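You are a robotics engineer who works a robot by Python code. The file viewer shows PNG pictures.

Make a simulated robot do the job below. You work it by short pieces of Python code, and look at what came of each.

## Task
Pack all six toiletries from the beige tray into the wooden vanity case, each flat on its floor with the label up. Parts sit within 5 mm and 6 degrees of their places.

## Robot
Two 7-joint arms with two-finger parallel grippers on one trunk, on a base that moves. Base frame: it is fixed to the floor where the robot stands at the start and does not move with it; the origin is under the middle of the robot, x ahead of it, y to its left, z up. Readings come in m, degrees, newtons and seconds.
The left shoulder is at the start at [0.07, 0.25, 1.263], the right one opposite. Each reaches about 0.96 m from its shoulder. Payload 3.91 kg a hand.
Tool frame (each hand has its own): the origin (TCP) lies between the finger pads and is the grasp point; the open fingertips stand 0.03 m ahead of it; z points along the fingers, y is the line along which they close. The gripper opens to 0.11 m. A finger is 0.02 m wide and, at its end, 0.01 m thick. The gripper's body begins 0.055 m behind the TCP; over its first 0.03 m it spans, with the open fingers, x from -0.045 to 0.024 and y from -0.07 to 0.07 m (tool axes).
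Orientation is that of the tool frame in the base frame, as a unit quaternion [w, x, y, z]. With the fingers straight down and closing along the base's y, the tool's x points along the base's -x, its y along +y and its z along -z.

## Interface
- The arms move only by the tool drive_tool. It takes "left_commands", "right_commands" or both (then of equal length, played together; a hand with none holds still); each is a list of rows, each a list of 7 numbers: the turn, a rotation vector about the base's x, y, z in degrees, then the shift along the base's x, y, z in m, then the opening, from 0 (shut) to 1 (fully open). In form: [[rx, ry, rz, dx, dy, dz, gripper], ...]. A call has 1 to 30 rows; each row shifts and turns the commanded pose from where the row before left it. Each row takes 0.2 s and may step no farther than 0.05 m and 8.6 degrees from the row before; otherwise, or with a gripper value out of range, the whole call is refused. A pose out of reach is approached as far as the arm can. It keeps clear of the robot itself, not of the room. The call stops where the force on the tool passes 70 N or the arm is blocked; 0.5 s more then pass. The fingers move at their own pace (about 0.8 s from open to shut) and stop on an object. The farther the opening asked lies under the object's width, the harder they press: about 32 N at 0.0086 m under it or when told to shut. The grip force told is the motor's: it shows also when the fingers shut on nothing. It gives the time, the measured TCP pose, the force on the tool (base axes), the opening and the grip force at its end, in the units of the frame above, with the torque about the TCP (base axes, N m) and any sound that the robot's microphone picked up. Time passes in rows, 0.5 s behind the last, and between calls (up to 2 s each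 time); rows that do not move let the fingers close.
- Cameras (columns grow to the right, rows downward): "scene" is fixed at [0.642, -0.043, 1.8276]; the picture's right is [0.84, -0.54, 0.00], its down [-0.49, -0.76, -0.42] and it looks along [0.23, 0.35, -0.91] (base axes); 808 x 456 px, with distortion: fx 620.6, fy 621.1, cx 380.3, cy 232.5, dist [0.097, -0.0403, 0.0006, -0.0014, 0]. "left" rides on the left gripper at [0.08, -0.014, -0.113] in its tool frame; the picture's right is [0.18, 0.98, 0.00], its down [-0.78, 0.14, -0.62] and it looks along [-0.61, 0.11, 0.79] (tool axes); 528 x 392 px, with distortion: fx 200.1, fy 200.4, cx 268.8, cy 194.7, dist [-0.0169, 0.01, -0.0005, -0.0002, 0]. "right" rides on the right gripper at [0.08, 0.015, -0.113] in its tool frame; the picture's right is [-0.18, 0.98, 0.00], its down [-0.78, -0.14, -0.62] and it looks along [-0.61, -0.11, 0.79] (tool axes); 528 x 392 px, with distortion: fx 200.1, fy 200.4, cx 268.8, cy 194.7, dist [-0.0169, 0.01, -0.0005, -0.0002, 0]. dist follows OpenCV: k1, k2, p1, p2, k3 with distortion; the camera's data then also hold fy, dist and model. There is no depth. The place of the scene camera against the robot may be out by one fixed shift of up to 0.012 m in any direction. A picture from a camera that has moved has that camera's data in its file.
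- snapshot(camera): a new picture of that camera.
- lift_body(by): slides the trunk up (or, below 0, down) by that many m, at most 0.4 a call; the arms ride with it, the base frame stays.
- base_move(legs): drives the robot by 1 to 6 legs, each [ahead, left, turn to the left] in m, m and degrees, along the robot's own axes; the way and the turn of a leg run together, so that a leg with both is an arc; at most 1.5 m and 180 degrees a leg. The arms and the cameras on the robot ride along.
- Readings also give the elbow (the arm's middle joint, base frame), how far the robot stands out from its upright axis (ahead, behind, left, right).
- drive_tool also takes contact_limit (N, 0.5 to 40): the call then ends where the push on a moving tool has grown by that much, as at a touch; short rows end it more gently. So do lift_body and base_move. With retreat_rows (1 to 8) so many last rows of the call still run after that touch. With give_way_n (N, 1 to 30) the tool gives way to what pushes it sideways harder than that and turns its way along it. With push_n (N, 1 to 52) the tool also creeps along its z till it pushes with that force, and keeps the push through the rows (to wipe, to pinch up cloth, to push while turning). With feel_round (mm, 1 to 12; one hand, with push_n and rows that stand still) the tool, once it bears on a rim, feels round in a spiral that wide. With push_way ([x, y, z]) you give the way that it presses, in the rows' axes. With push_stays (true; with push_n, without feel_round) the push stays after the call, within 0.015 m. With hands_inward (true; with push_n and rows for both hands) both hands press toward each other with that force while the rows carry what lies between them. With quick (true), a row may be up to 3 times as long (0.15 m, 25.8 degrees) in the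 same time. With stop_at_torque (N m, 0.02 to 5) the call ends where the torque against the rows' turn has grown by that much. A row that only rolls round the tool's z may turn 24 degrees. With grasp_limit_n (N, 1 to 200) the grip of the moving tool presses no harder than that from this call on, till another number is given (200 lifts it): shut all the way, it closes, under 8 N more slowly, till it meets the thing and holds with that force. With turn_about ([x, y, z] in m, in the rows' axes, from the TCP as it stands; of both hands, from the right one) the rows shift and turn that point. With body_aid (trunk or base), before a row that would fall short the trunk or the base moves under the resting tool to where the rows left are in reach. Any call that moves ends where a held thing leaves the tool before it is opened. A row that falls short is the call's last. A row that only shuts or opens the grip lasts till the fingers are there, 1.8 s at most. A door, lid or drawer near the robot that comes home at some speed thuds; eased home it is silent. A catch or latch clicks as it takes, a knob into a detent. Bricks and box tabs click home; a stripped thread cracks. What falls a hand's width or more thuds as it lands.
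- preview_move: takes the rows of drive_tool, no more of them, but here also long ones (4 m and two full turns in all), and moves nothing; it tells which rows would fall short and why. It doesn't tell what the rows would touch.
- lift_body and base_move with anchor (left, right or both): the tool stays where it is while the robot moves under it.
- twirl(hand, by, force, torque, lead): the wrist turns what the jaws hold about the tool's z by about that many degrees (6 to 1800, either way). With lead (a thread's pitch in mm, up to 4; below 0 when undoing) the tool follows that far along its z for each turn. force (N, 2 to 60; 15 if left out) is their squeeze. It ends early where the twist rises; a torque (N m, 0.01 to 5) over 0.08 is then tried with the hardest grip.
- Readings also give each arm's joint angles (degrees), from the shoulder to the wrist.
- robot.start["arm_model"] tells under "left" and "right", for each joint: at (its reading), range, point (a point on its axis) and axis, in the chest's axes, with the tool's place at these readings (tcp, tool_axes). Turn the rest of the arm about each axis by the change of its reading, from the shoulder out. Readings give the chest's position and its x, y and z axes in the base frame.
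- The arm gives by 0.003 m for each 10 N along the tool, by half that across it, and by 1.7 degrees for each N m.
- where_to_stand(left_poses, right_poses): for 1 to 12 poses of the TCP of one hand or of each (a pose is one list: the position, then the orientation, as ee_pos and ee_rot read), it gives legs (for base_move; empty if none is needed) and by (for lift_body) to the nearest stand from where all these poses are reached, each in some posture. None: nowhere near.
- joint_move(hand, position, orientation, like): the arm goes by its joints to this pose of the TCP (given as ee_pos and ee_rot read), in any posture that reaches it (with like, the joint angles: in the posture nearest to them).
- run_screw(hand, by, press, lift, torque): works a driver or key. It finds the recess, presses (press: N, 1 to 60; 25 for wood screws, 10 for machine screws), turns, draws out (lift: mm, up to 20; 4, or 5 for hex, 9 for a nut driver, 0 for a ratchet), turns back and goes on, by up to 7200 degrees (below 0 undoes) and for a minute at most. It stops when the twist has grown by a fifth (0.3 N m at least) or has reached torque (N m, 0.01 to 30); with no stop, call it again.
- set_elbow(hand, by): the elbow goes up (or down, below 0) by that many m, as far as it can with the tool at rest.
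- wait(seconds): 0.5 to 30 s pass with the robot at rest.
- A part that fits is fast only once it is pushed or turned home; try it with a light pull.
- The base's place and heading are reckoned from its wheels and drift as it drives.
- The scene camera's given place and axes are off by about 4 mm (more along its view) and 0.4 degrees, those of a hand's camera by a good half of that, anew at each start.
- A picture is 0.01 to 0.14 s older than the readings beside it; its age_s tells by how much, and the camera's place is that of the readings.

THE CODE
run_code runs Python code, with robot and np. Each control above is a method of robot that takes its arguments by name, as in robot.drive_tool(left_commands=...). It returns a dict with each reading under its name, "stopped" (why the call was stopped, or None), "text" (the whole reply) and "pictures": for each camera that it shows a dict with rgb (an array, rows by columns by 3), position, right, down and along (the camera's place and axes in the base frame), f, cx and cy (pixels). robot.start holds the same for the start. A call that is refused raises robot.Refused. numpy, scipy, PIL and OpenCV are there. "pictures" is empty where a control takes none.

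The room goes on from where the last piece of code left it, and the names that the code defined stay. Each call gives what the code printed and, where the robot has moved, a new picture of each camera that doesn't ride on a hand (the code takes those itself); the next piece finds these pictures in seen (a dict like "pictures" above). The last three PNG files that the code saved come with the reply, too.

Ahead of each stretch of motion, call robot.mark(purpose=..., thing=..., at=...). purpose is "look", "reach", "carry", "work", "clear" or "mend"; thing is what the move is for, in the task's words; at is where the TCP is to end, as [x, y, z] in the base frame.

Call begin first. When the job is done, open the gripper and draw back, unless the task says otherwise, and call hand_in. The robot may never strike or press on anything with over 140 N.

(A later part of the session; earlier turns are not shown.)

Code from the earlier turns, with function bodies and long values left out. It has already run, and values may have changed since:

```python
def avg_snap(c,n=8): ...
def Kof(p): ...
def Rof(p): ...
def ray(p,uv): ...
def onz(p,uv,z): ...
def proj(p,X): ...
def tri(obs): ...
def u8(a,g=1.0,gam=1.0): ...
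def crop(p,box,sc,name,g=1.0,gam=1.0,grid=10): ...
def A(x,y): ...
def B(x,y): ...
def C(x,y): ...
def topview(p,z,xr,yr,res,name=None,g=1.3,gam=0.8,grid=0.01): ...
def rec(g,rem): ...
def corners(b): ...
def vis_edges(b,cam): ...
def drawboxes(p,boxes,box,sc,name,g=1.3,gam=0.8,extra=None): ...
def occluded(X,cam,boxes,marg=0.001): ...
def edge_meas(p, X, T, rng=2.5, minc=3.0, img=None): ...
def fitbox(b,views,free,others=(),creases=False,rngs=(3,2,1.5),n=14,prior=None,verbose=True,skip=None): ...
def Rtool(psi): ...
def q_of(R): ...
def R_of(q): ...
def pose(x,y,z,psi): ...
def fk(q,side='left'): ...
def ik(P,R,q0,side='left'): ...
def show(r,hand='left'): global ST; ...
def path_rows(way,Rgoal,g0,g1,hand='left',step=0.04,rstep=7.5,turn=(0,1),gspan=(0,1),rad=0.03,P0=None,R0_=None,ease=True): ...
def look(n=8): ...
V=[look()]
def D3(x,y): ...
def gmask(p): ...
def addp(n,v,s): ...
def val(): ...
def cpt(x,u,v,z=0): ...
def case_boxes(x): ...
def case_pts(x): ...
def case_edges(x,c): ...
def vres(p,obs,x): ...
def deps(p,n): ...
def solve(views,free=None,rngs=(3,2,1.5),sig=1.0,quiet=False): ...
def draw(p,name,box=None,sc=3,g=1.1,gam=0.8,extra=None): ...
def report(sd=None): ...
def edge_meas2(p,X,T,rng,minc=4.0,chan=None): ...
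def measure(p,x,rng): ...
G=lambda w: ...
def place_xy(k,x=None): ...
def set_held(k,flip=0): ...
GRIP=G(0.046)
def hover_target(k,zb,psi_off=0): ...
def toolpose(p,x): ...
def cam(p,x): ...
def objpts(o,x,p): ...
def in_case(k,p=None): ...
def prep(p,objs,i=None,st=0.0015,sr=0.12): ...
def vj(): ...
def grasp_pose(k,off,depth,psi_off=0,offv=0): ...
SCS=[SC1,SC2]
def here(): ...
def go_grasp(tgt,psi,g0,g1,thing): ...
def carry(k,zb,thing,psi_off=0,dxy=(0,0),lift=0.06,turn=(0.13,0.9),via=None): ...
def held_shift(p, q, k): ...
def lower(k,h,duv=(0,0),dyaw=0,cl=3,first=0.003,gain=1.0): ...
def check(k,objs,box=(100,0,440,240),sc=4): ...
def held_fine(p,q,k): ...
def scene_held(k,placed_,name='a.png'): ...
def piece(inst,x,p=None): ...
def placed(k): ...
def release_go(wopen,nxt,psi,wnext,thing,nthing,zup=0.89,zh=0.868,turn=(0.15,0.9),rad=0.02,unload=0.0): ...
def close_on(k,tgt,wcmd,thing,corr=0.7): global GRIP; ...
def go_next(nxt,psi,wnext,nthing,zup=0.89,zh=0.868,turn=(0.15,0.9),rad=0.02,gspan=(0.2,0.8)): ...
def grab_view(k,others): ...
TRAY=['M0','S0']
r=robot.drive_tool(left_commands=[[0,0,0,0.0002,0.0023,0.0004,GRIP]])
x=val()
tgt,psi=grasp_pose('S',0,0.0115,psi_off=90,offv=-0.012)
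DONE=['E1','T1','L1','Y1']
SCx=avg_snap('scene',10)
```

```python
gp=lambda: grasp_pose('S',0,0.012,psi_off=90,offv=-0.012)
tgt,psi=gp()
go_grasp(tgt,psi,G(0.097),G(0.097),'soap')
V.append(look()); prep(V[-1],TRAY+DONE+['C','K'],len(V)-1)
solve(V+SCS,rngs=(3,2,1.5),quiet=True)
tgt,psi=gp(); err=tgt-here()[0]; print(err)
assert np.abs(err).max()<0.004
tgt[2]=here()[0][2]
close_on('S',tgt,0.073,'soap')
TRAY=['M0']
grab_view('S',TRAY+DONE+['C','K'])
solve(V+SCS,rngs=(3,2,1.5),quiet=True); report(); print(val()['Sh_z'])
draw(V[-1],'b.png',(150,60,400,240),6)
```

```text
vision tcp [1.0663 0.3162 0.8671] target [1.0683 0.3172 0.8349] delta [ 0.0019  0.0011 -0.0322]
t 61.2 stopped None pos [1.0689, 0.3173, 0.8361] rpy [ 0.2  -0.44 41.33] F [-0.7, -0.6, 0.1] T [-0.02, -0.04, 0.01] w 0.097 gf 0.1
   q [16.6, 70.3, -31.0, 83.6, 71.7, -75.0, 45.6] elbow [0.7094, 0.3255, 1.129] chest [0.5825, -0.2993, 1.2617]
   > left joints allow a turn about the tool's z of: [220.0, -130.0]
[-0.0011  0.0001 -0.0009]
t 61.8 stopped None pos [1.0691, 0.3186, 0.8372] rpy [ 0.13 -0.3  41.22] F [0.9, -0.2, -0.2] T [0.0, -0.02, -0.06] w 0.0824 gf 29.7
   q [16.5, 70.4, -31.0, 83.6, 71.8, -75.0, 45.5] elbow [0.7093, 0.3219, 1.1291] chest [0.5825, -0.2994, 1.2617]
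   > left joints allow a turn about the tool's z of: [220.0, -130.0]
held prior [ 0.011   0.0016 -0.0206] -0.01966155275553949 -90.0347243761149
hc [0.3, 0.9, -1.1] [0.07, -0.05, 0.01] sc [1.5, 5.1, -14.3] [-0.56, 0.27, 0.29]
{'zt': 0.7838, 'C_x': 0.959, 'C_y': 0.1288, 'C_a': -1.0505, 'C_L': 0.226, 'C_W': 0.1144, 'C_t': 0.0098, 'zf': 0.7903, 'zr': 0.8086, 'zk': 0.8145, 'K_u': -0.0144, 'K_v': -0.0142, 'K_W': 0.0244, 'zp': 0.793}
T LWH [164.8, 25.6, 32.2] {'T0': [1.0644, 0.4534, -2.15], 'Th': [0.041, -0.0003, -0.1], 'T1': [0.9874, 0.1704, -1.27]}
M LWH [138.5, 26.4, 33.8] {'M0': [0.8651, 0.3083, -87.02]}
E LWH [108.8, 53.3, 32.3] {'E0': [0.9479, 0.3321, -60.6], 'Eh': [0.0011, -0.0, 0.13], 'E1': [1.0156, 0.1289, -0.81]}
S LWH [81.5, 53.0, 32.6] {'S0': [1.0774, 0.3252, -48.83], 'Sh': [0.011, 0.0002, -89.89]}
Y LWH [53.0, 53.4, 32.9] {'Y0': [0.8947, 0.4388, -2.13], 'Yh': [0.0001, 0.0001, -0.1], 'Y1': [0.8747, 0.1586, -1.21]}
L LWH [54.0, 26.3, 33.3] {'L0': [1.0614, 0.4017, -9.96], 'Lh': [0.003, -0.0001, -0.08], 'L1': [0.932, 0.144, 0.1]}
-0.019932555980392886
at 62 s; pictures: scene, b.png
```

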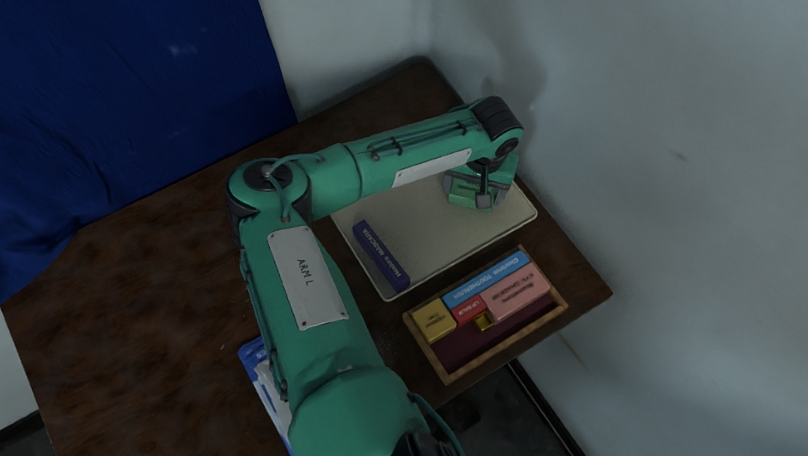

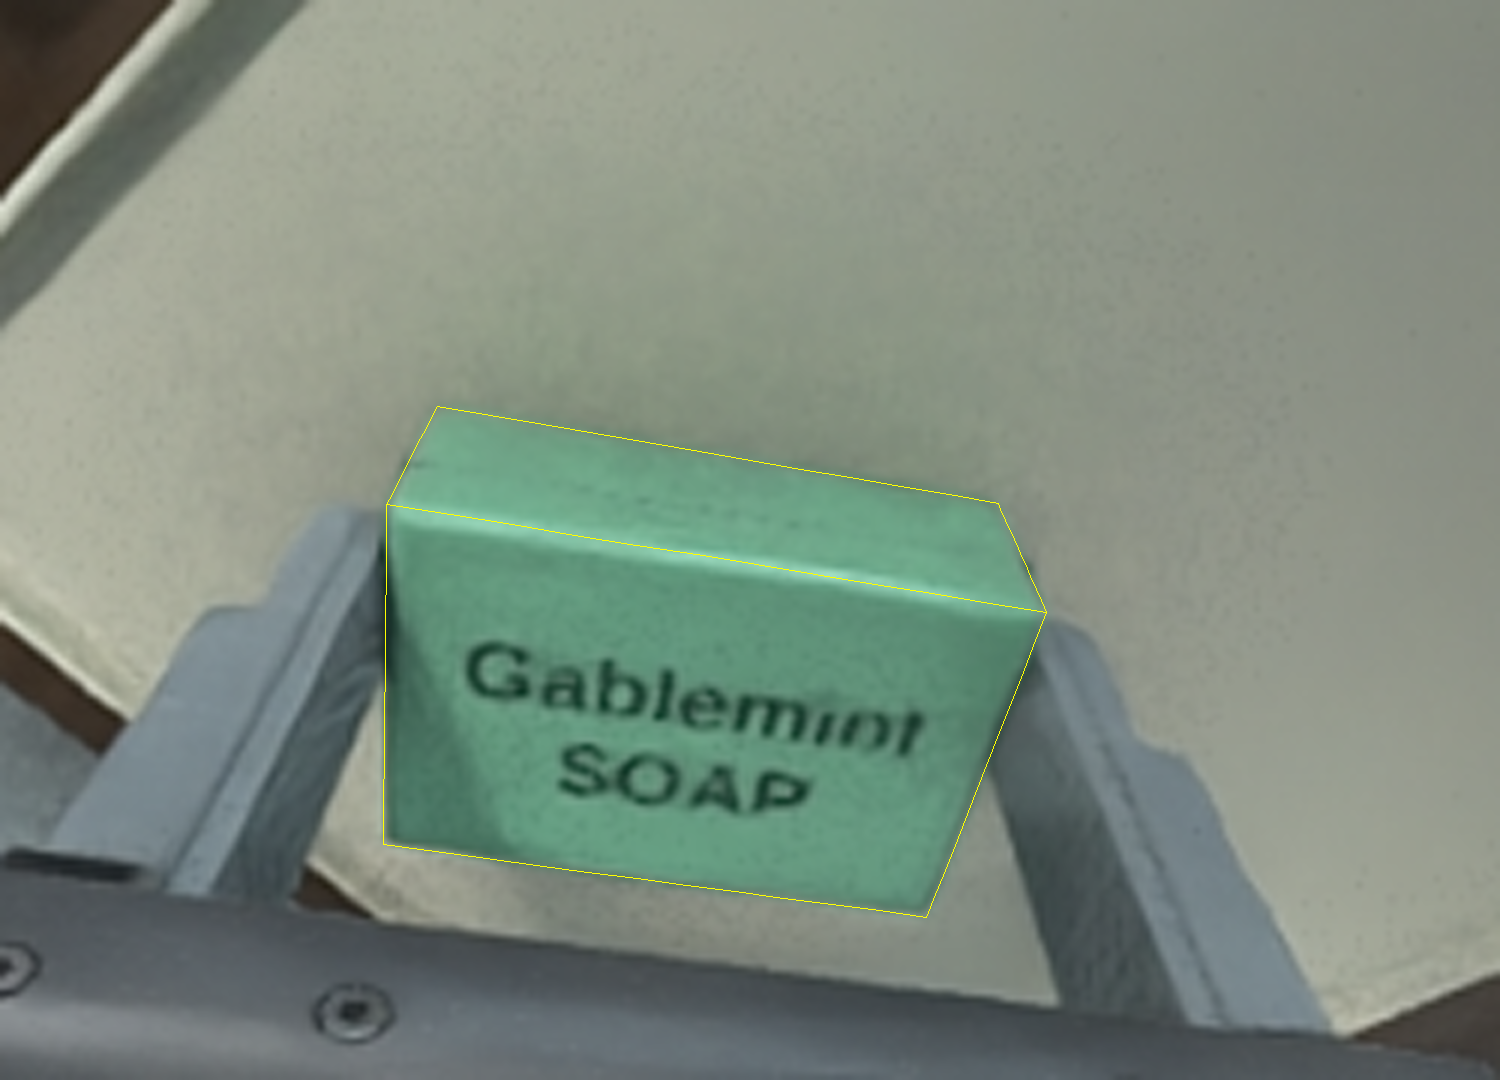

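```python
carry('S',0.8315,'soap',psi_off=90,dxy=(0.0,0.0),lift=0.063,turn=(0.18,0.9))
V.append(look()); prep(V[-1],TRAY+DONE+['Sh','C','K'],len(V)-1)
held_fine(V[-2],V[-1],'S')
solve(V+SCS,rngs=(4,2.5,1.5),quiet=True); vj(); [in_case(k) for k in 'SYLTE']
draw(V[-1],'b.png',(30,60,400,240),4)
```

```text
13 every row is in reach [0.8885 0.0911 0.884 ]
t 64.8 stopped None pos [0.8897, 0.0916, 0.8859] rpy [ 0.16 -0.16 88.87] F [0.4, -0.3, -1.2] T [-0.02, -0.04, -0.01] w 0.0824 gf 28.7
   q [-1.9, 86.6, -34.9, 135.3, 59.4, -67.9, 141.6] elbow [0.6679, 0.3482, 1.2255] chest [0.5821, -0.2994, 1.2617]
   > left joints allow a turn about the tool's z of: [310.0, -30.0]
held shift px [array([-0.23,  0.56]), array([-0.02,  0.04]), array([-0.02, -0.03])]
23 fit [0.2, 1.0, 0.9] [-0.0, 0.0, 0.08] read-cam [-1.9  0.7  0.4]
24 fit [-0.4, -1.3, -0.1] [-0.02, 0.01, 0.01] read-cam [-1.9 -0.5 -0. ]
25 fit [0.6, 1.4, 0.4] [0.02, 0.01, 0.03] read-cam [-0.4  1.3 -0.4]
26 fit [-1.2, 0.6, 0.5] [-0.01, -0.02, 0.0] read-cam [-1.5  1.8  1. ]
27 fit [-1.5, 0.3, 0.6] [-0.0, 0.01, 0.01] read-cam [-2.3  0.3  0.9]
28 fit [-0.6, 0.0, -0.3] [0.0, 0.0, -0.01] read-cam [-1.1  1.9  0.5]
29 fit [-0.7, -0.9, -0.1] [0.02, 0.02, -0.02] read-cam [-0.9 -1.6  0.3]
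S off place (mm) [1.2 1. ] yaw 0.04 bottom over floor 42.5
Y off place (mm) [-0.9  0.1] yaw -0.17 bottom over floor 2.3
L off place (mm) [0.8 0.7] yaw 1.12 bottom over floor 2.3
T off place (mm) [-0.3  0.1] yaw -0.28 bottom over floor 2.3
E off place (mm) [0.7 1. ] yaw 0.2 bottom over floor 2.3
at 65 s; pictures: scene, b.png
```

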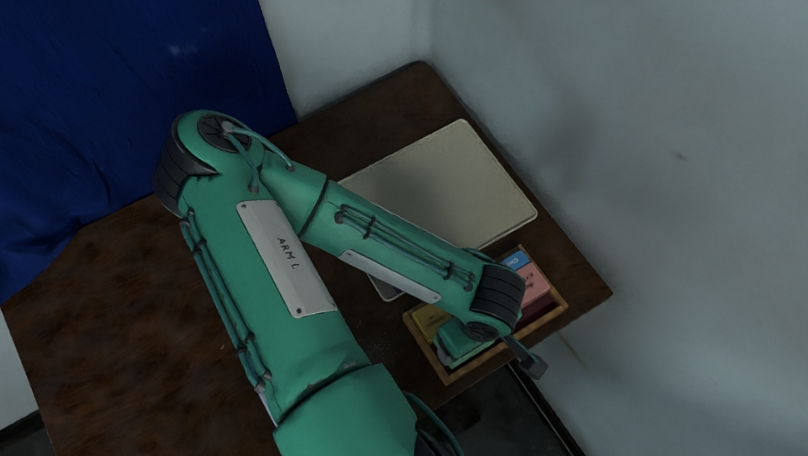

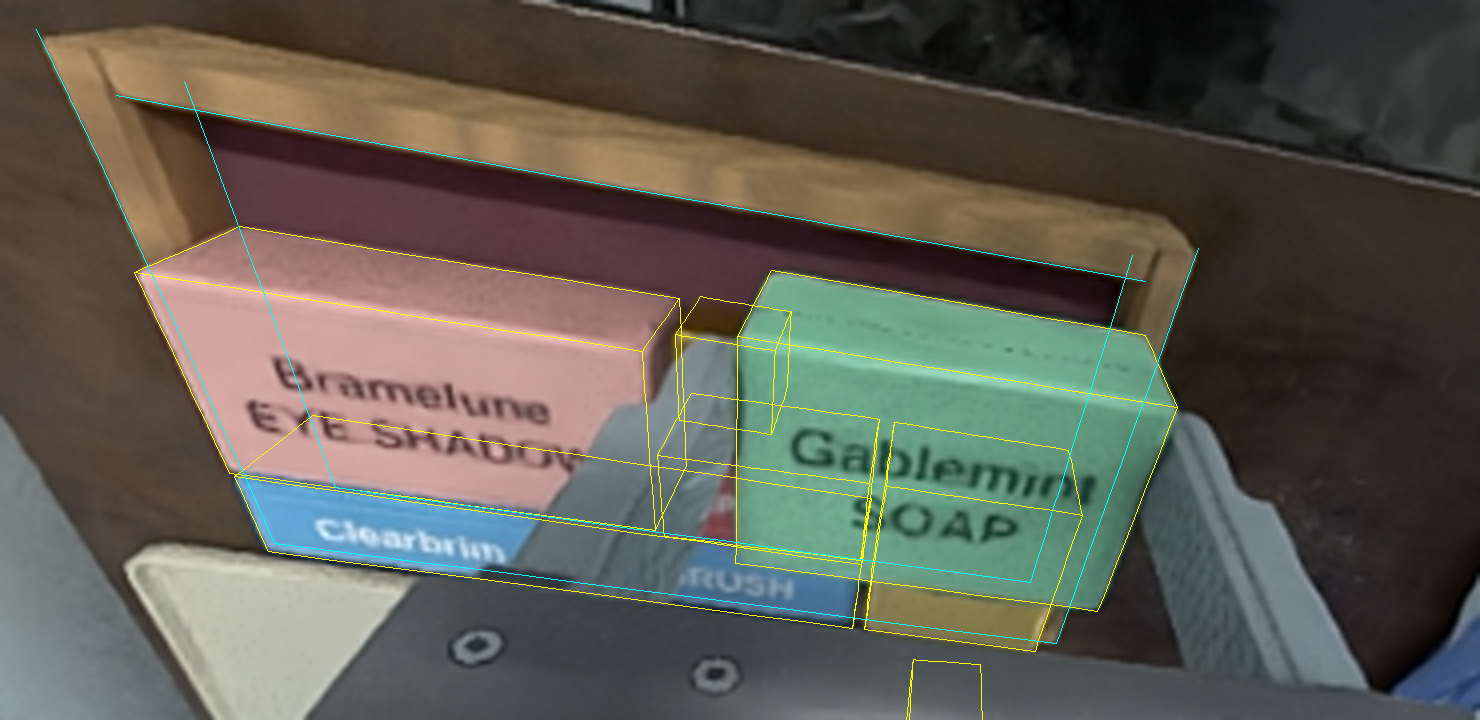

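```python
r=lower('S',0.028,duv=(-0.0002,-0.0002),dyaw=0,cl=3.5,first=0.002,gain=0.6)
check('S',TRAY+DONE+['Sh','C','K'],(30,60,400,240),4)
```

```text
S off place (mm) [1.2 1. ] yaw 0.04 bottom over floor 42.5
first row [-0.1901 -0.1232 -0.0421 -0.0009 -0.0006 -0.002   0.6636] dz -0.0144
t 66.0 stopped None pos [0.8874, 0.091, 0.8684] rpy [ 0.16 -0.16 88.87] F [0.9, 0.6, -1.9] T [0.0, 0.0, -0.02] w 0.0824 gf 29.3
   q [-2.7, 84.6, -35.9, 134.0, 57.1, -67.7, 141.4] elbow [0.6647, 0.3474, 1.2125] chest [0.582, -0.2997, 1.2617]
   > left joints allow a turn about the tool's z of: [310.0, -30.0]
held shift (corr,dx,dy px) [array([1., 0., 0.]), array([0.99, 0.  , 0.  ])]
views [(481, 0.22), (271, 0.18), (219, 0.18), (211, 0.2), (209, 0.17), (176, 0.19), (98, 0.18), (79, 0.28), (66, 0.23), (230, 0.15), (193, 0.15), (184, 0.15), (173, 0.15), (177, 0.16), (84, 0.19), (58, 0.13), (47, 0.2), (241, 0.17), (196, 0.17), (197, 0.17), (136, 0.13), (109, 0.14), (99, 0.13), (155, 0.15), (124, 0.13), (130, 0.11), (62, 0.22), (50, 0.2), (39, 0.16), (129, 0.12), (125, 0.12), (507, 0.19), (228, 0.13), (232, 0.13)]
24 fit [-0.4, -1.3, -0.1] [-0.02, 0.01, 0.02] read-cam [-1.9 -0.5 -0. ]
25 fit [0.6, 1.3, 0.4] [0.02, 0.01, 0.03] read-cam [-0.4  1.3 -0.4]
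26 fit [-1.2, 0.6, 0.6] [-0.01, -0.02, 0.0] read-cam [-1.5  1.8  1. ]
27 fit [-1.6, 0.3, 0.6] [-0.0, 0.01, 0.01] read-cam [-2.3  0.3  0.9]
28 fit [-0.6, 0.0, -0.3] [0.0, 0.0, -0.01] read-cam [-1.1  1.9  0.5]
29 fit [-0.7, -0.9, -0.1] [0.01, 0.02, -0.02] read-cam [-0.9 -1.6  0.3]
30 fit [0.1, 0.4, -0.2] [0.03, 0.03, -0.06] read-cam [-0.9  0.3 -1.5]
E off place (mm) [0.7 1. ] yaw 0.23 bottom over floor 2.2
T off place (mm) [-0.3  0.1] yaw -0.31 bottom over floor 2.2
L off place (mm) [0.8 0.6] yaw 0.9 bottom over floor 2.2
Y off place (mm) [-0.9  0.1] yaw -0.18 bottom over floor 2.2
S off place (mm) [-0.3 -0.2] yaw 0.14 bottom over floor 26.5
at 66 s; pictures: scene, b.png
```

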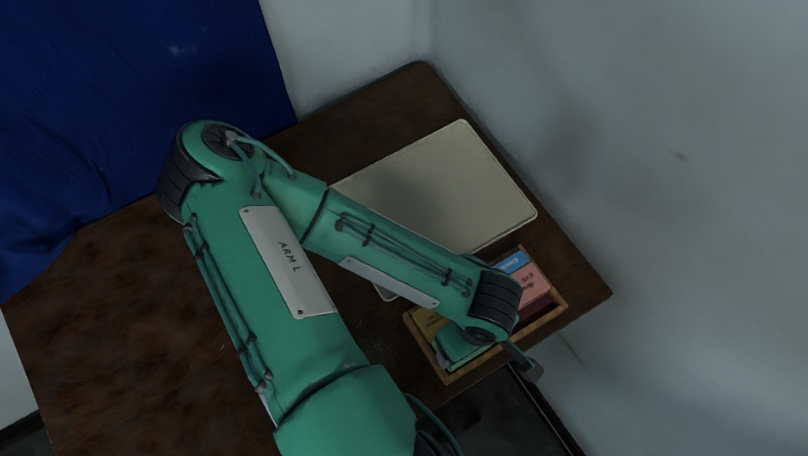

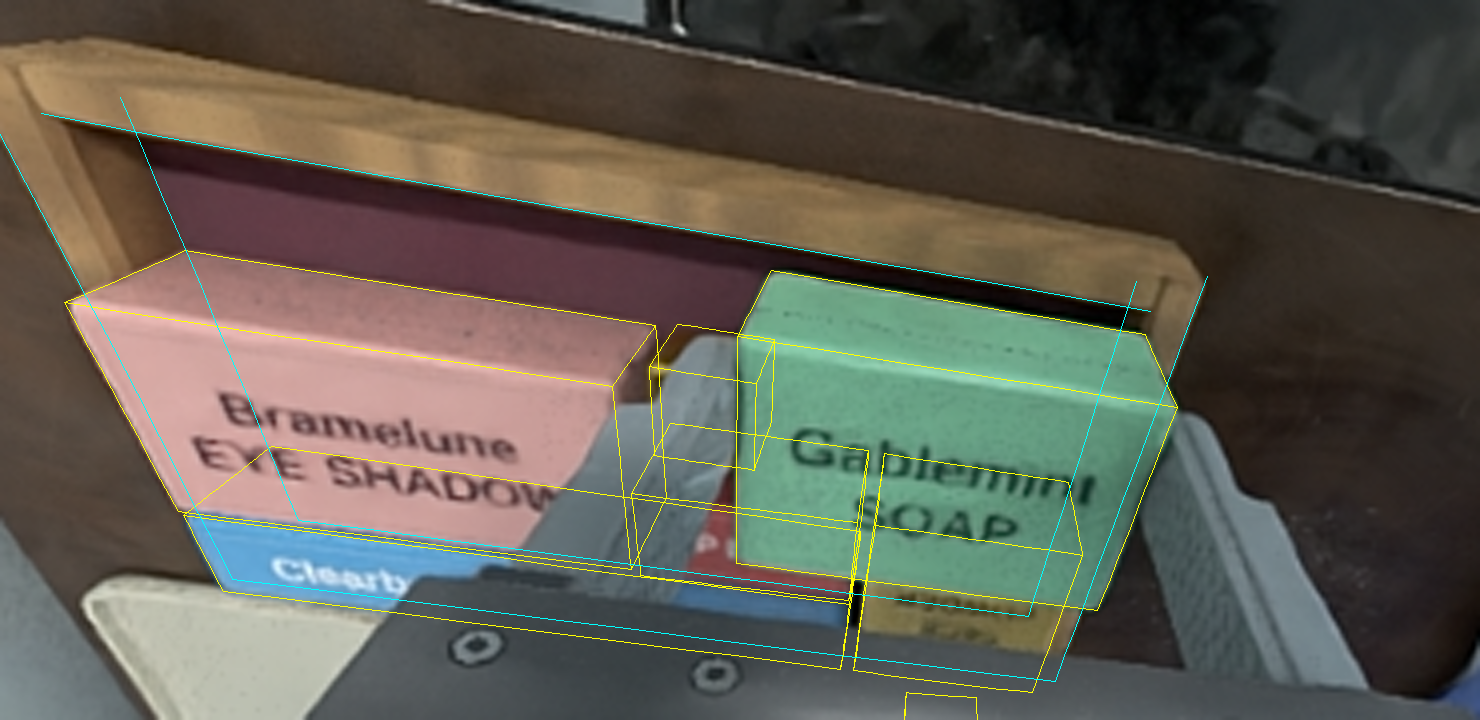

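```python
r=robot.drive_tool(left_commands=[[0,0,0,0,0,-0.0046,GRIP]]*6,contact_limit=3.5); show(r)
check('S',TRAY+DONE+['Sh','C','K'],(30,60,400,240),4)
print(grasp_pose('M',0.054,0.009,psi_off=180))
```

```text
t 68.0 stopped stopped in row 6 (left hand): the force on the tool changed by as much as was asked; the commanded pose now lies on the row's line, as far along as the tool got pos [0.887, 0.0918, 0.8445] rpy [ 0.17 -0.32 88.87] F [0.4, -0.3, -1.2] T [0.0, 0.06, -0.02] w 0.0824 gf 29.0
   q [-3.6, 81.4, -37.2, 131.4, 54.0, -67.5, 140.6] elbow [0.6639, 0.3416, 1.1881] chest [0.5828, -0.2998, 1.2611]
   > left joints allow a turn about the tool's z of: [310.0, -30.0]
   > stopped in row 6 (left hand): the force on the tool changed by as much as was asked; the commanded pose now lies on the row's line, as far along as the tool got
held shift (corr,dx,dy px) [array([0.99, 0.  , 0.  ]), array([0.98, 0.  , 0.  ])]
views [(485, 0.21), (271, 0.18), (219, 0.19), (211, 0.19), (213, 0.17), (180, 0.2), (98, 0.19), (79, 0.27), (66, 0.23), (233, 0.16), (196, 0.16), (187, 0.14), (176, 0.15), (180, 0.16), (84, 0.19), (58, 0.13), (47, 0.2), (243, 0.17), (197, 0.17), (196, 0.17), (136, 0.13), (110, 0.14), (99, 0.13), (154, 0.15), (124, 0.13), (130, 0.11), (62, 0.21), (50, 0.21), (40, 0.17), (130, 0.11), (125, 0.11), (106, 0.11), (509, 0.19), (229, 0.13), (233, 0.13)]
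25 fit [0.6, 1.3, 0.4] [0.03, 0.01, 0.04] read-cam [-0.4  1.3 -0.4]
26 fit [-1.2, 0.5, 0.6] [-0.01, -0.02, 0.0] read-cam [-1.5  1.8  1. ]
27 fit [-1.6, 0.2, 0.6] [-0.0, 0.01, 0.01] read-cam [-2.3  0.3  0.9]
28 fit [-0.5, 0.0, -0.3] [0.0, 0.0, -0.01] read-cam [-1.1  1.9  0.5]
29 fit [-0.7, -1.1, -0.1] [-0.0, 0.01, -0.02] read-cam [-0.9 -1.6  0.3]
30 fit [0.2, 0.2, -0.3] [0.02, 0.02, -0.06] read-cam [-0.9  0.3 -1.5]
31 fit [-0.5, 1.2, -0.1] [0.03, 0.02, -0.01] read-cam [-1.4  1.4  0.3]
E off place (mm) [0.7 1. ] yaw 0.26 bottom over floor 2.0
T off place (mm) [-0.3  0.1] yaw -0.34 bottom over floor 2.0
L off place (mm) [0.8 0.7] yaw 1.02 bottom over floor 2.0
Y off place (mm) [-1.   0.2] yaw -0.2 bottom over floor 2.0
S off place (mm) [-0.8  0.6] yaw 0.07 bottom over floor 0.9
(array([0.868 , 0.2543, 0.8382]), 92.98885112338094)
at 68 s; pictures: scene, b.png
```

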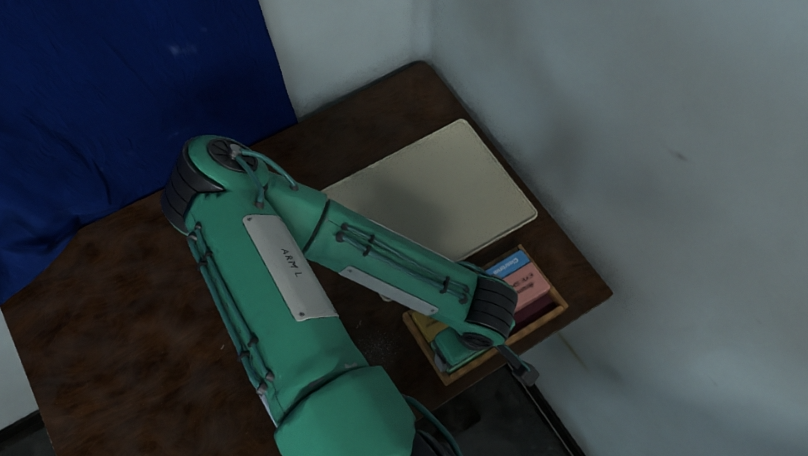

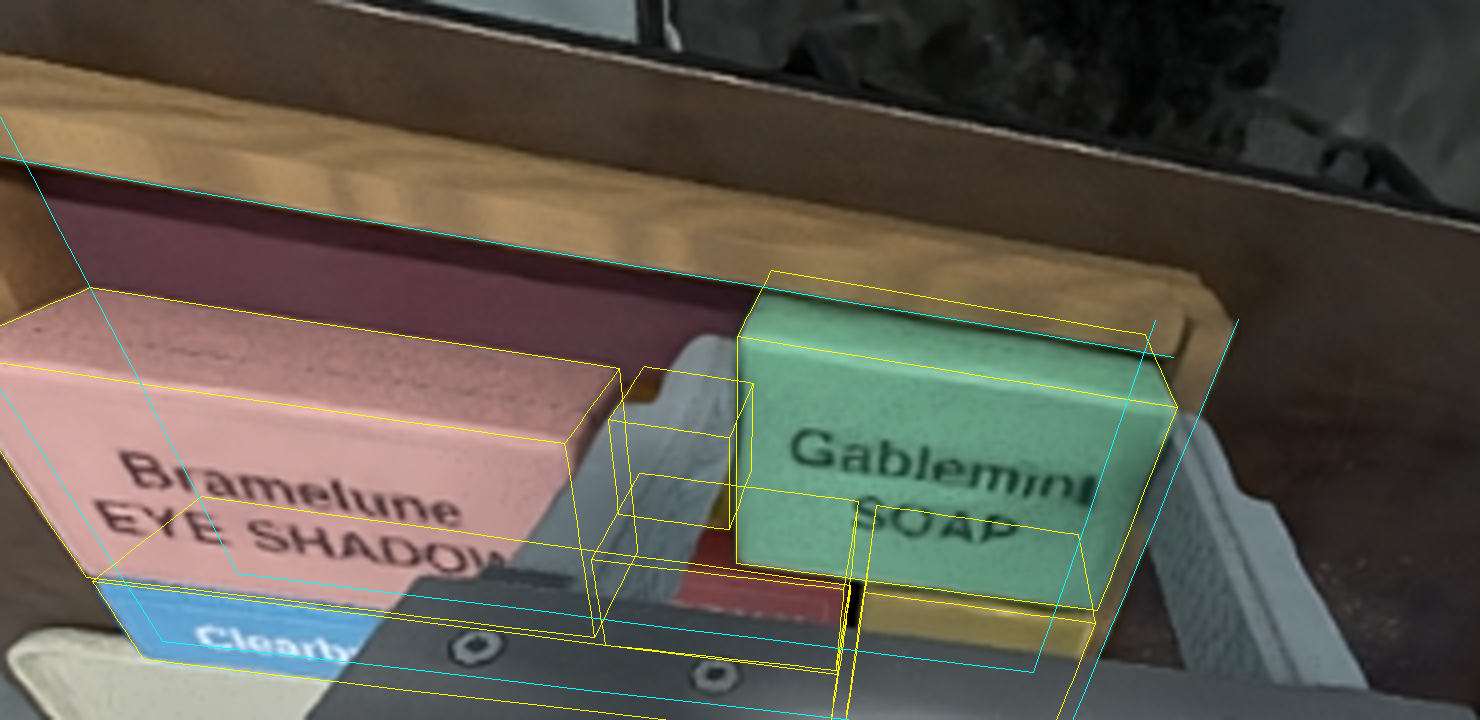

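```python
b=placed('S')
gp=lambda: grasp_pose('M',0.055,0.0088,psi_off=180)
tgt,psi=gp(); print(tgt,psi)
t,R=here()
robot.mark(purpose='clear',thing='soap',at=[float(t[0]),float(t[1]),0.89])
r=robot.drive_tool(left_commands=[[0,0,0,0,0,0,G(0.090)]]); show(r)
go_next(tgt,psi,0.042,'mascara',gspan=(0.28,0.9),zup=0.888)
DONE=['E1','T1','L1','Y1','S1']
V.append(look()); prep(V[-1],TRAY+DONE+['C','K'],len(V)-1)
solve(V+SCS,rngs=(4,2,1.5),quiet=True); vj()
draw(V[-1],'b.png')
```

```text
S off place (mm) [-0.8  0.6] yaw 0.07 bottom over floor 0.9
[0.868  0.2534 0.8384] 92.98885112338094
t 69.2 stopped None pos [0.8876, 0.0915, 0.8437] rpy [-0.24  0.08 88.87] F [-0.3, 0.2, -0.3] T [-0.03, 0.02, 0.01] w 0.0903 gf 0.1
   q [-3.9, 81.8, -37.2, 131.3, 53.9, -66.5, 140.6] elbow [0.6634, 0.3429, 1.1914] chest [0.5828, -0.2998, 1.2611]
   > left joints allow a turn about the tool's z of: [310.0, -30.0]
8 every row is in reach
t 71.3 stopped None pos [0.8671, 0.2526, 0.8667] rpy [-0.15  0.33 93.24] F [-0.8, 0.5, 0.6] T [0.03, 0.02, 0.0] w 0.0418 gf 0.1
   q [-6.0, 107.6, -48.5, 119.5, 77.5, -33.8, 122.3] elbow [0.6768, 0.3309, 1.3673] chest [0.5828, -0.2993, 1.2611]
   > left joints allow a turn about the tool's z of: [360.0, -50.0]
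26 fit [-1.2, 0.3, 0.6] [-0.01, -0.01, 0.01] read-cam [-1.5  1.8  1. ]
27 fit [-1.6, 0.1, 0.6] [-0.01, 0.01, 0.02] read-cam [-2.3  0.3  0.9]
28 fit [-0.6, 0.0, -0.3] [0.0, 0.0, -0.01] read-cam [-1.1  1.9  0.5]
29 fit [-0.5, -1.4, -0.1] [-0.0, 0.01, -0.02] read-cam [-0.9 -1.6  0.3]
30 fit [0.3, -0.0, -0.2] [0.02, 0.02, -0.06] read-cam [-0.9  0.3 -1.5]
31 fit [-0.4, 0.9, -0.0] [0.03, 0.01, -0.01] read-cam [-1.4  1.4  0.3]
32 fit [-1.2, 1.0, -1.1] [0.01, 0.01, -0.07] read-cam [-2.8  0.4  0.1]
at 71 s; pictures: scene, b.png
```

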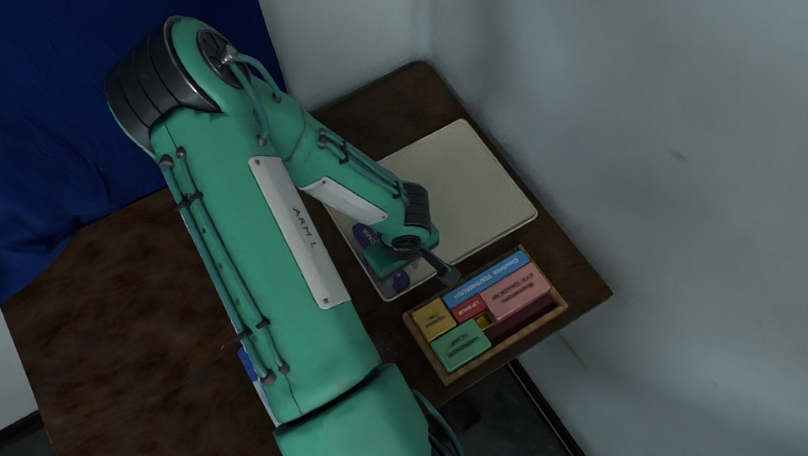

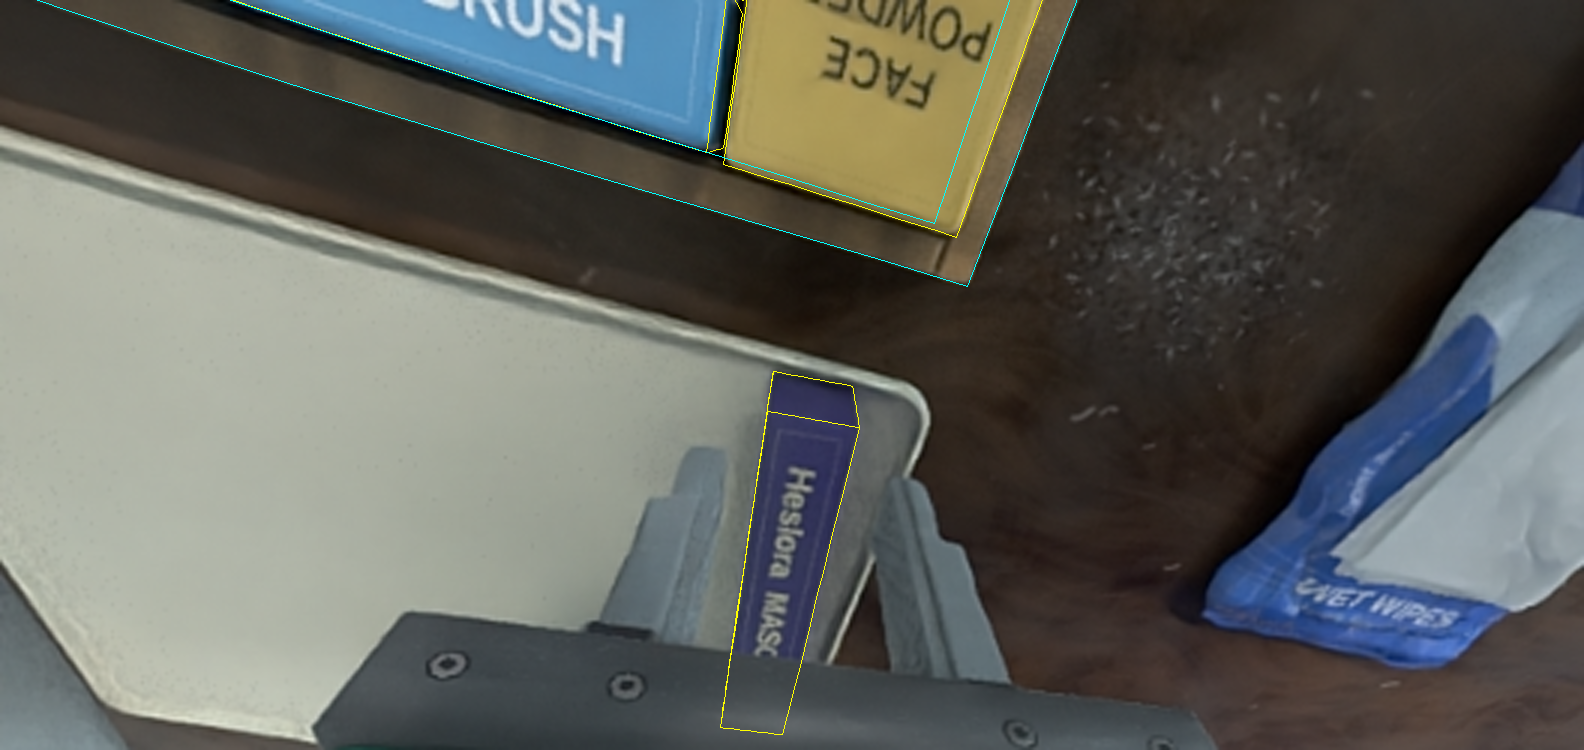

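```python
tgt,psi=gp()
go_grasp(tgt,psi,G(0.042),G(0.042),'mascara')
V.append(look()); prep(V[-1],TRAY+DONE+['C','K'],len(V)-1)
solve(V+SCS,rngs=(3,2,1.5),quiet=True)
tgt,psi=gp(); err=tgt-here()[0]; print(err)
assert np.abs(err).max()<0.004
close_on('M',tgt,0.012,'mascara')
TRAY=[]
def grab_view(k,others,hz):
    x=val(); p=look(); V.append(p); prep(p,others+[k+'h'],len(V)-1)
    b=piece(k+'0',x); R=p['R']@np.diag([-1.,1,-1]); psi=np.degrees(np.arctan2(R[1,0],R[0,0]))
    d=R.T@(np.array([b[0],b[1],b[6]])-p['tcp']); a=(b[2]-psi+45)%180-45
    addp(k+'h_x',d[0],0.002); addp(k+'h_y',0,0.002); addp(k+'h_z',hz,0.001); addp(k+'h_a',round(a/90)*90,1.0)
    print('held prior',d.round(4),hz,a)
x=val(); grab_view('M',DONE+['C','K'],x['zt']+x['M_H']-tgt[2])
solve(V+SCS,rngs=(3,2,1.5),quiet=True); report(); print(val()['Mh_z'],here()[0])
draw(V[-1],'b.png',(150,60,400,240),6)
```

```text
vision tcp [0.8687 0.2532 0.8655] target [0.8682 0.2532 0.8384] delta [-0.0005 -0.     -0.0272]
t 72.3 stopped None pos [0.8663, 0.2525, 0.8393] rpy [ 0.07 -0.57 92.84] F [-0.5, -0.2, 0.6] T [-0.02, 0.02, 0.0] w 0.0418 gf 0.1
   q [-7.1, 103.1, -48.0, 117.3, 72.3, -35.6, 124.5] elbow [0.6752, 0.3444, 1.3346] chest [0.5828, -0.2996, 1.2611]
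   > left joints allow a turn about the tool's z of: [360.0, -50.0]
[0.0009 0.0003 0.    ]
t 72.8 stopped None pos [0.8667, 0.2523, 0.8393] rpy [-0.41 -0.07 92.76] F [-0.2, 0.1, 0.5] T [-0.02, -0.05, 0.01] w 0.0249 gf 31.4
   q [-7.1, 103.2, -48.3, 117.3, 72.5, -34.8, 124.3] elbow [0.6761, 0.3398, 1.3345] chest [0.5828, -0.2994, 1.2611]
   > left joints allow a turn about the tool's z of: [360.0, -50.0]
held prior [ 0.0543  0.0001 -0.0216] -0.020636120592990026 0.23596300224875222
hc [0.1, 1.0, -1.1] [0.06, -0.06, 0.01] sc [1.2, 5.0, -14.7] [-0.56, 0.23, 0.32]
{'zt': 0.784, 'C_x': 0.9593, 'C_y': 0.1289, 'C_a': -1.001, 'C_L': 0.226, 'C_W': 0.1142, 'C_t': 0.0099, 'zf': 0.7908, 'zr': 0.8089, 'zk': 0.8148, 'K_u': -0.0145, 'K_v': -0.0142, 'K_W': 0.0244, 'zp': 0.793}
T LWH [164.9, 25.6, 32.3] {'T0': [1.0645, 0.4534, -2.13], 'Th': [0.0412, -0.0001, -0.09], 'T1': [0.9876, 0.1703, -0.96]}
M LWH [138.5, 26.4, 33.8] {'M0': [0.8653, 0.3083, -87.01], 'Mh': [0.0541, -0.0003, -0.37]}
E LWH [108.6, 53.5, 32.0] {'E0': [0.9482, 0.3322, -60.57], 'Eh': [0.0012, 0.0001, 0.1], 'E1': [1.016, 0.1289, -0.75]}
S LWH [81.4, 53.0, 32.7] {'S0': [1.0776, 0.3253, -48.82], 'Sh': [0.0112, 0.0003, -89.74], 'S1': [0.8879, 0.1028, -0.94]}
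Y LWH [53.0, 53.4, 33.0] {'Y0': [0.8949, 0.4388, -2.19], 'Yh': [0.0004, 0.0003, -0.1], 'Y1': [0.8746, 0.1596, -1.19]}
L LWH [54.0, 26.3, 33.3] {'L0': [1.0616, 0.4018, -9.96], 'Lh': [0.0032, 0.0, -0.09], 'L1': [0.9322, 0.1439, -0.13]}
-0.020874895924517446 [0.8677 0.2529 0.8385]
at 73 s; pictures: scene, b.png
```

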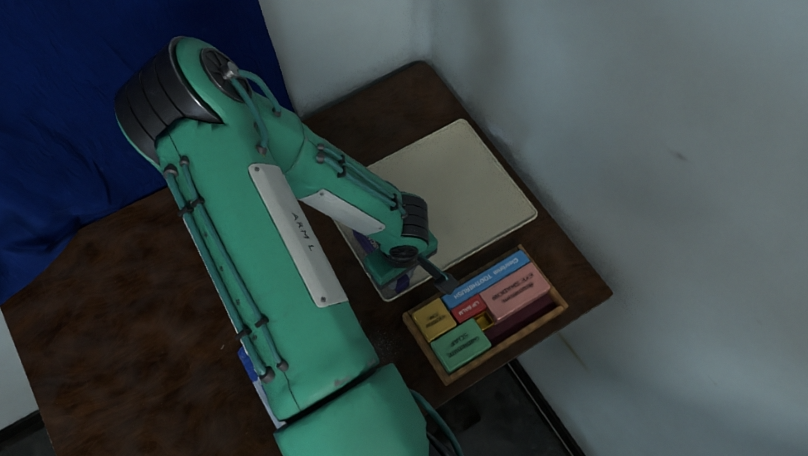

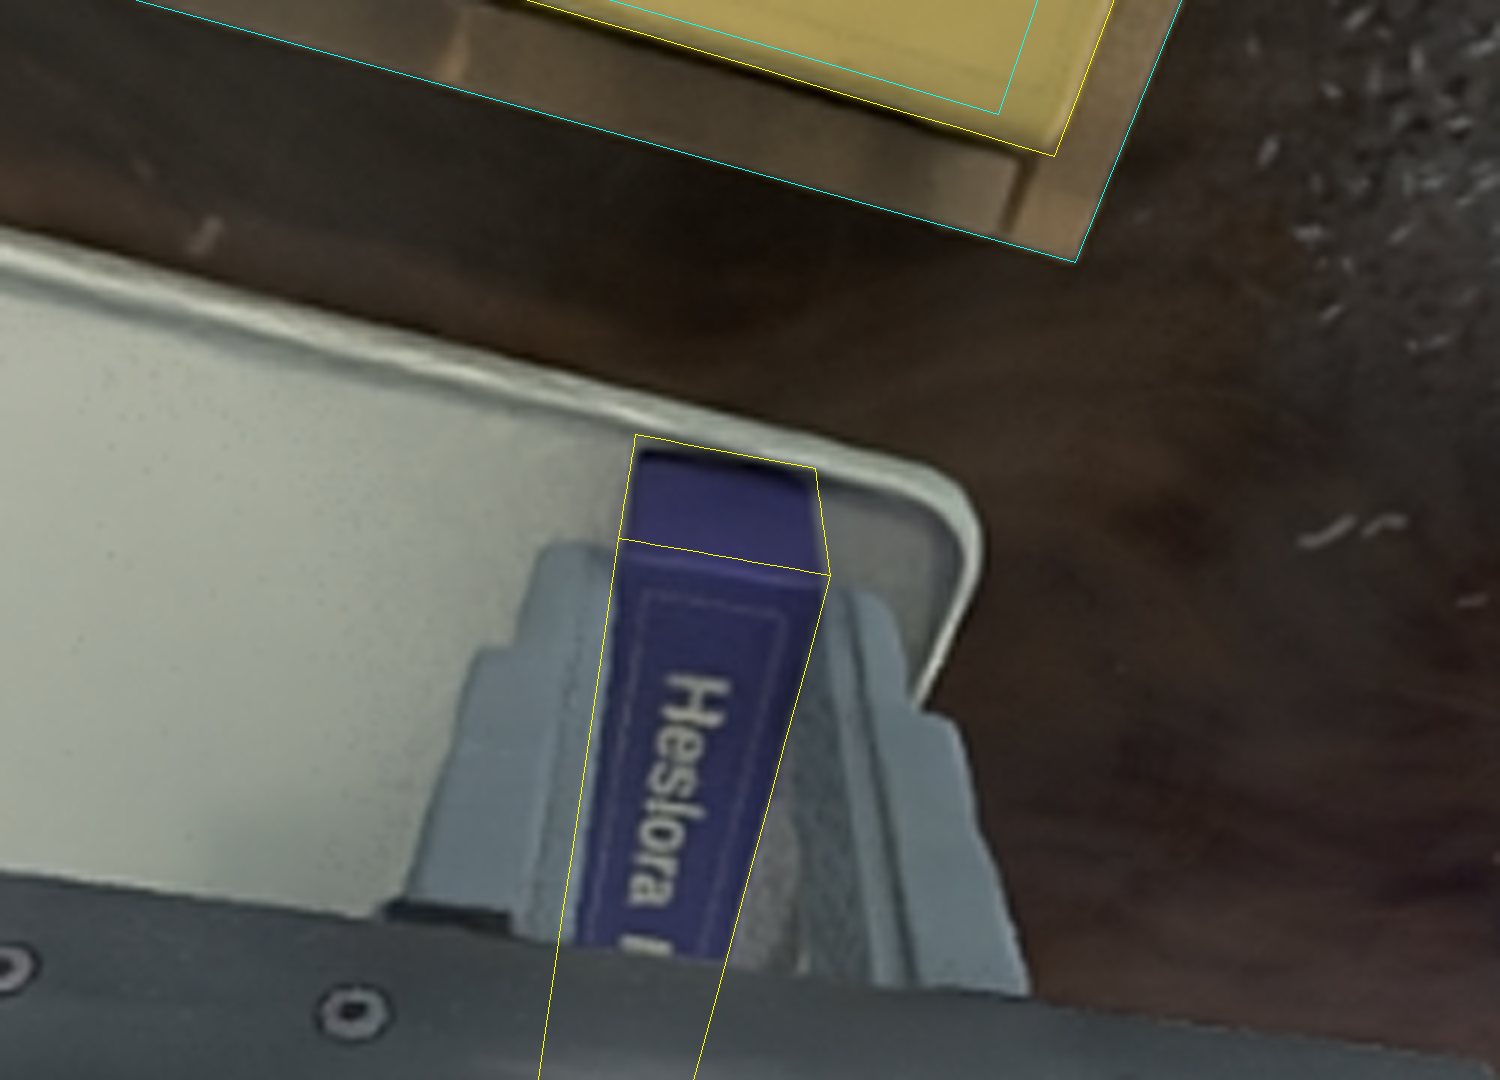

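```python
V[-1]['ignore']=('Mh',)
addp('Mh_x',0.0553,0.0007); addp('Mh_y',0.0,0.0004); addp('Mh_a',-0.05,0.2); addp('Mh_z',-0.0208,0.0006)
solve(V+SCS,rngs=(1.5,),quiet=True)
carry('M',0.838,'mascara',lift=0.072,turn=(0.2,0.88))
V.append(look()); prep(V[-1],DONE+['Mh','C','K'],len(V)-1)
held_fine(V[-2],V[-1],'M')
solve(V+SCS,rngs=(4,2.5,1.5),quiet=True); vj(); [in_case(k) for k in 'MSYLTE']; print([round(val()['Mh_'+a],4) for a in 'xyza'])
draw(V[-1],'b.png',(150,30,400,240),6)
scene_held('M',DONE)
```

```text
21 every row is in reach [0.9452 0.0872 0.8925]
t 77.4 stopped None pos [0.944, 0.0864, 0.8922] rpy [ 0.23 -0.11 -0.8 ] F [0.7, -0.2, -0.1] T [0.01, 0.02, -0.01] w 0.0243 gf 31.9
   q [-4.0, 70.5, -18.5, 129.4, 60.3, -85.9, 42.4] elbow [0.6608, 0.3276, 1.1215] chest [0.5828, -0.3, 1.2601]
   > left joints allow a turn about the tool's z of: [220.0, -150.0]
held shift px [array([-0.14,  3.3 ]), array([-0.03,  0.02]), array([-0.02,  0.02])]
29 fit [-0.5, -0.8, -0.1] [0.0, 0.01, -0.02] read-cam [-0.9 -1.6  0.3]
30 fit [0.3, 0.5, -0.2] [0.02, 0.02, -0.06] read-cam [-0.9  0.3 -1.5]
31 fit [-0.3, 1.5, -0.0] [0.03, 0.02, -0.01] read-cam [-1.4  1.4  0.3]
32 fit [-1.0, 1.2, -0.5] [0.02, 0.01, -0.05] read-cam [-2.8  0.4  0.1]
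33 fit [-0.2, -0.7, -0.8] [0.01, 0.0, -0.04] read-cam [-1.3 -1.3 -0. ]
34 fit [-0.0, -1.0, -0.6] [0.0, 0.0, -0.03] read-cam [-1.1 -1.6 -0. ]
35 fit [0.9, 0.8, 1.1] [0.06, -0.02, 0.03] read-cam [-0.1  0.8 -1.1]
M off place (mm) [ 0.3 -0.7] yaw 0.22 bottom over floor 49.0
S off place (mm) [-1.  -0.5] yaw -0.01 bottom over floor 2.2
Y off place (mm) [-1.2  1. ] yaw -0.2 bottom over floor 2.2
L off place (mm) [0.8 0.5] yaw 0.9 bottom over floor 2.2
T off place (mm) [-0.4 -0.3] yaw 0.06 bottom over floor 2.2
E off place (mm) [0.6 1. ] yaw 0.25 bottom over floor 2.2
[0.0556, -0.0001, -0.0207, -0.0433]
at 77 s; pictures: scene, b.png, a.png
```

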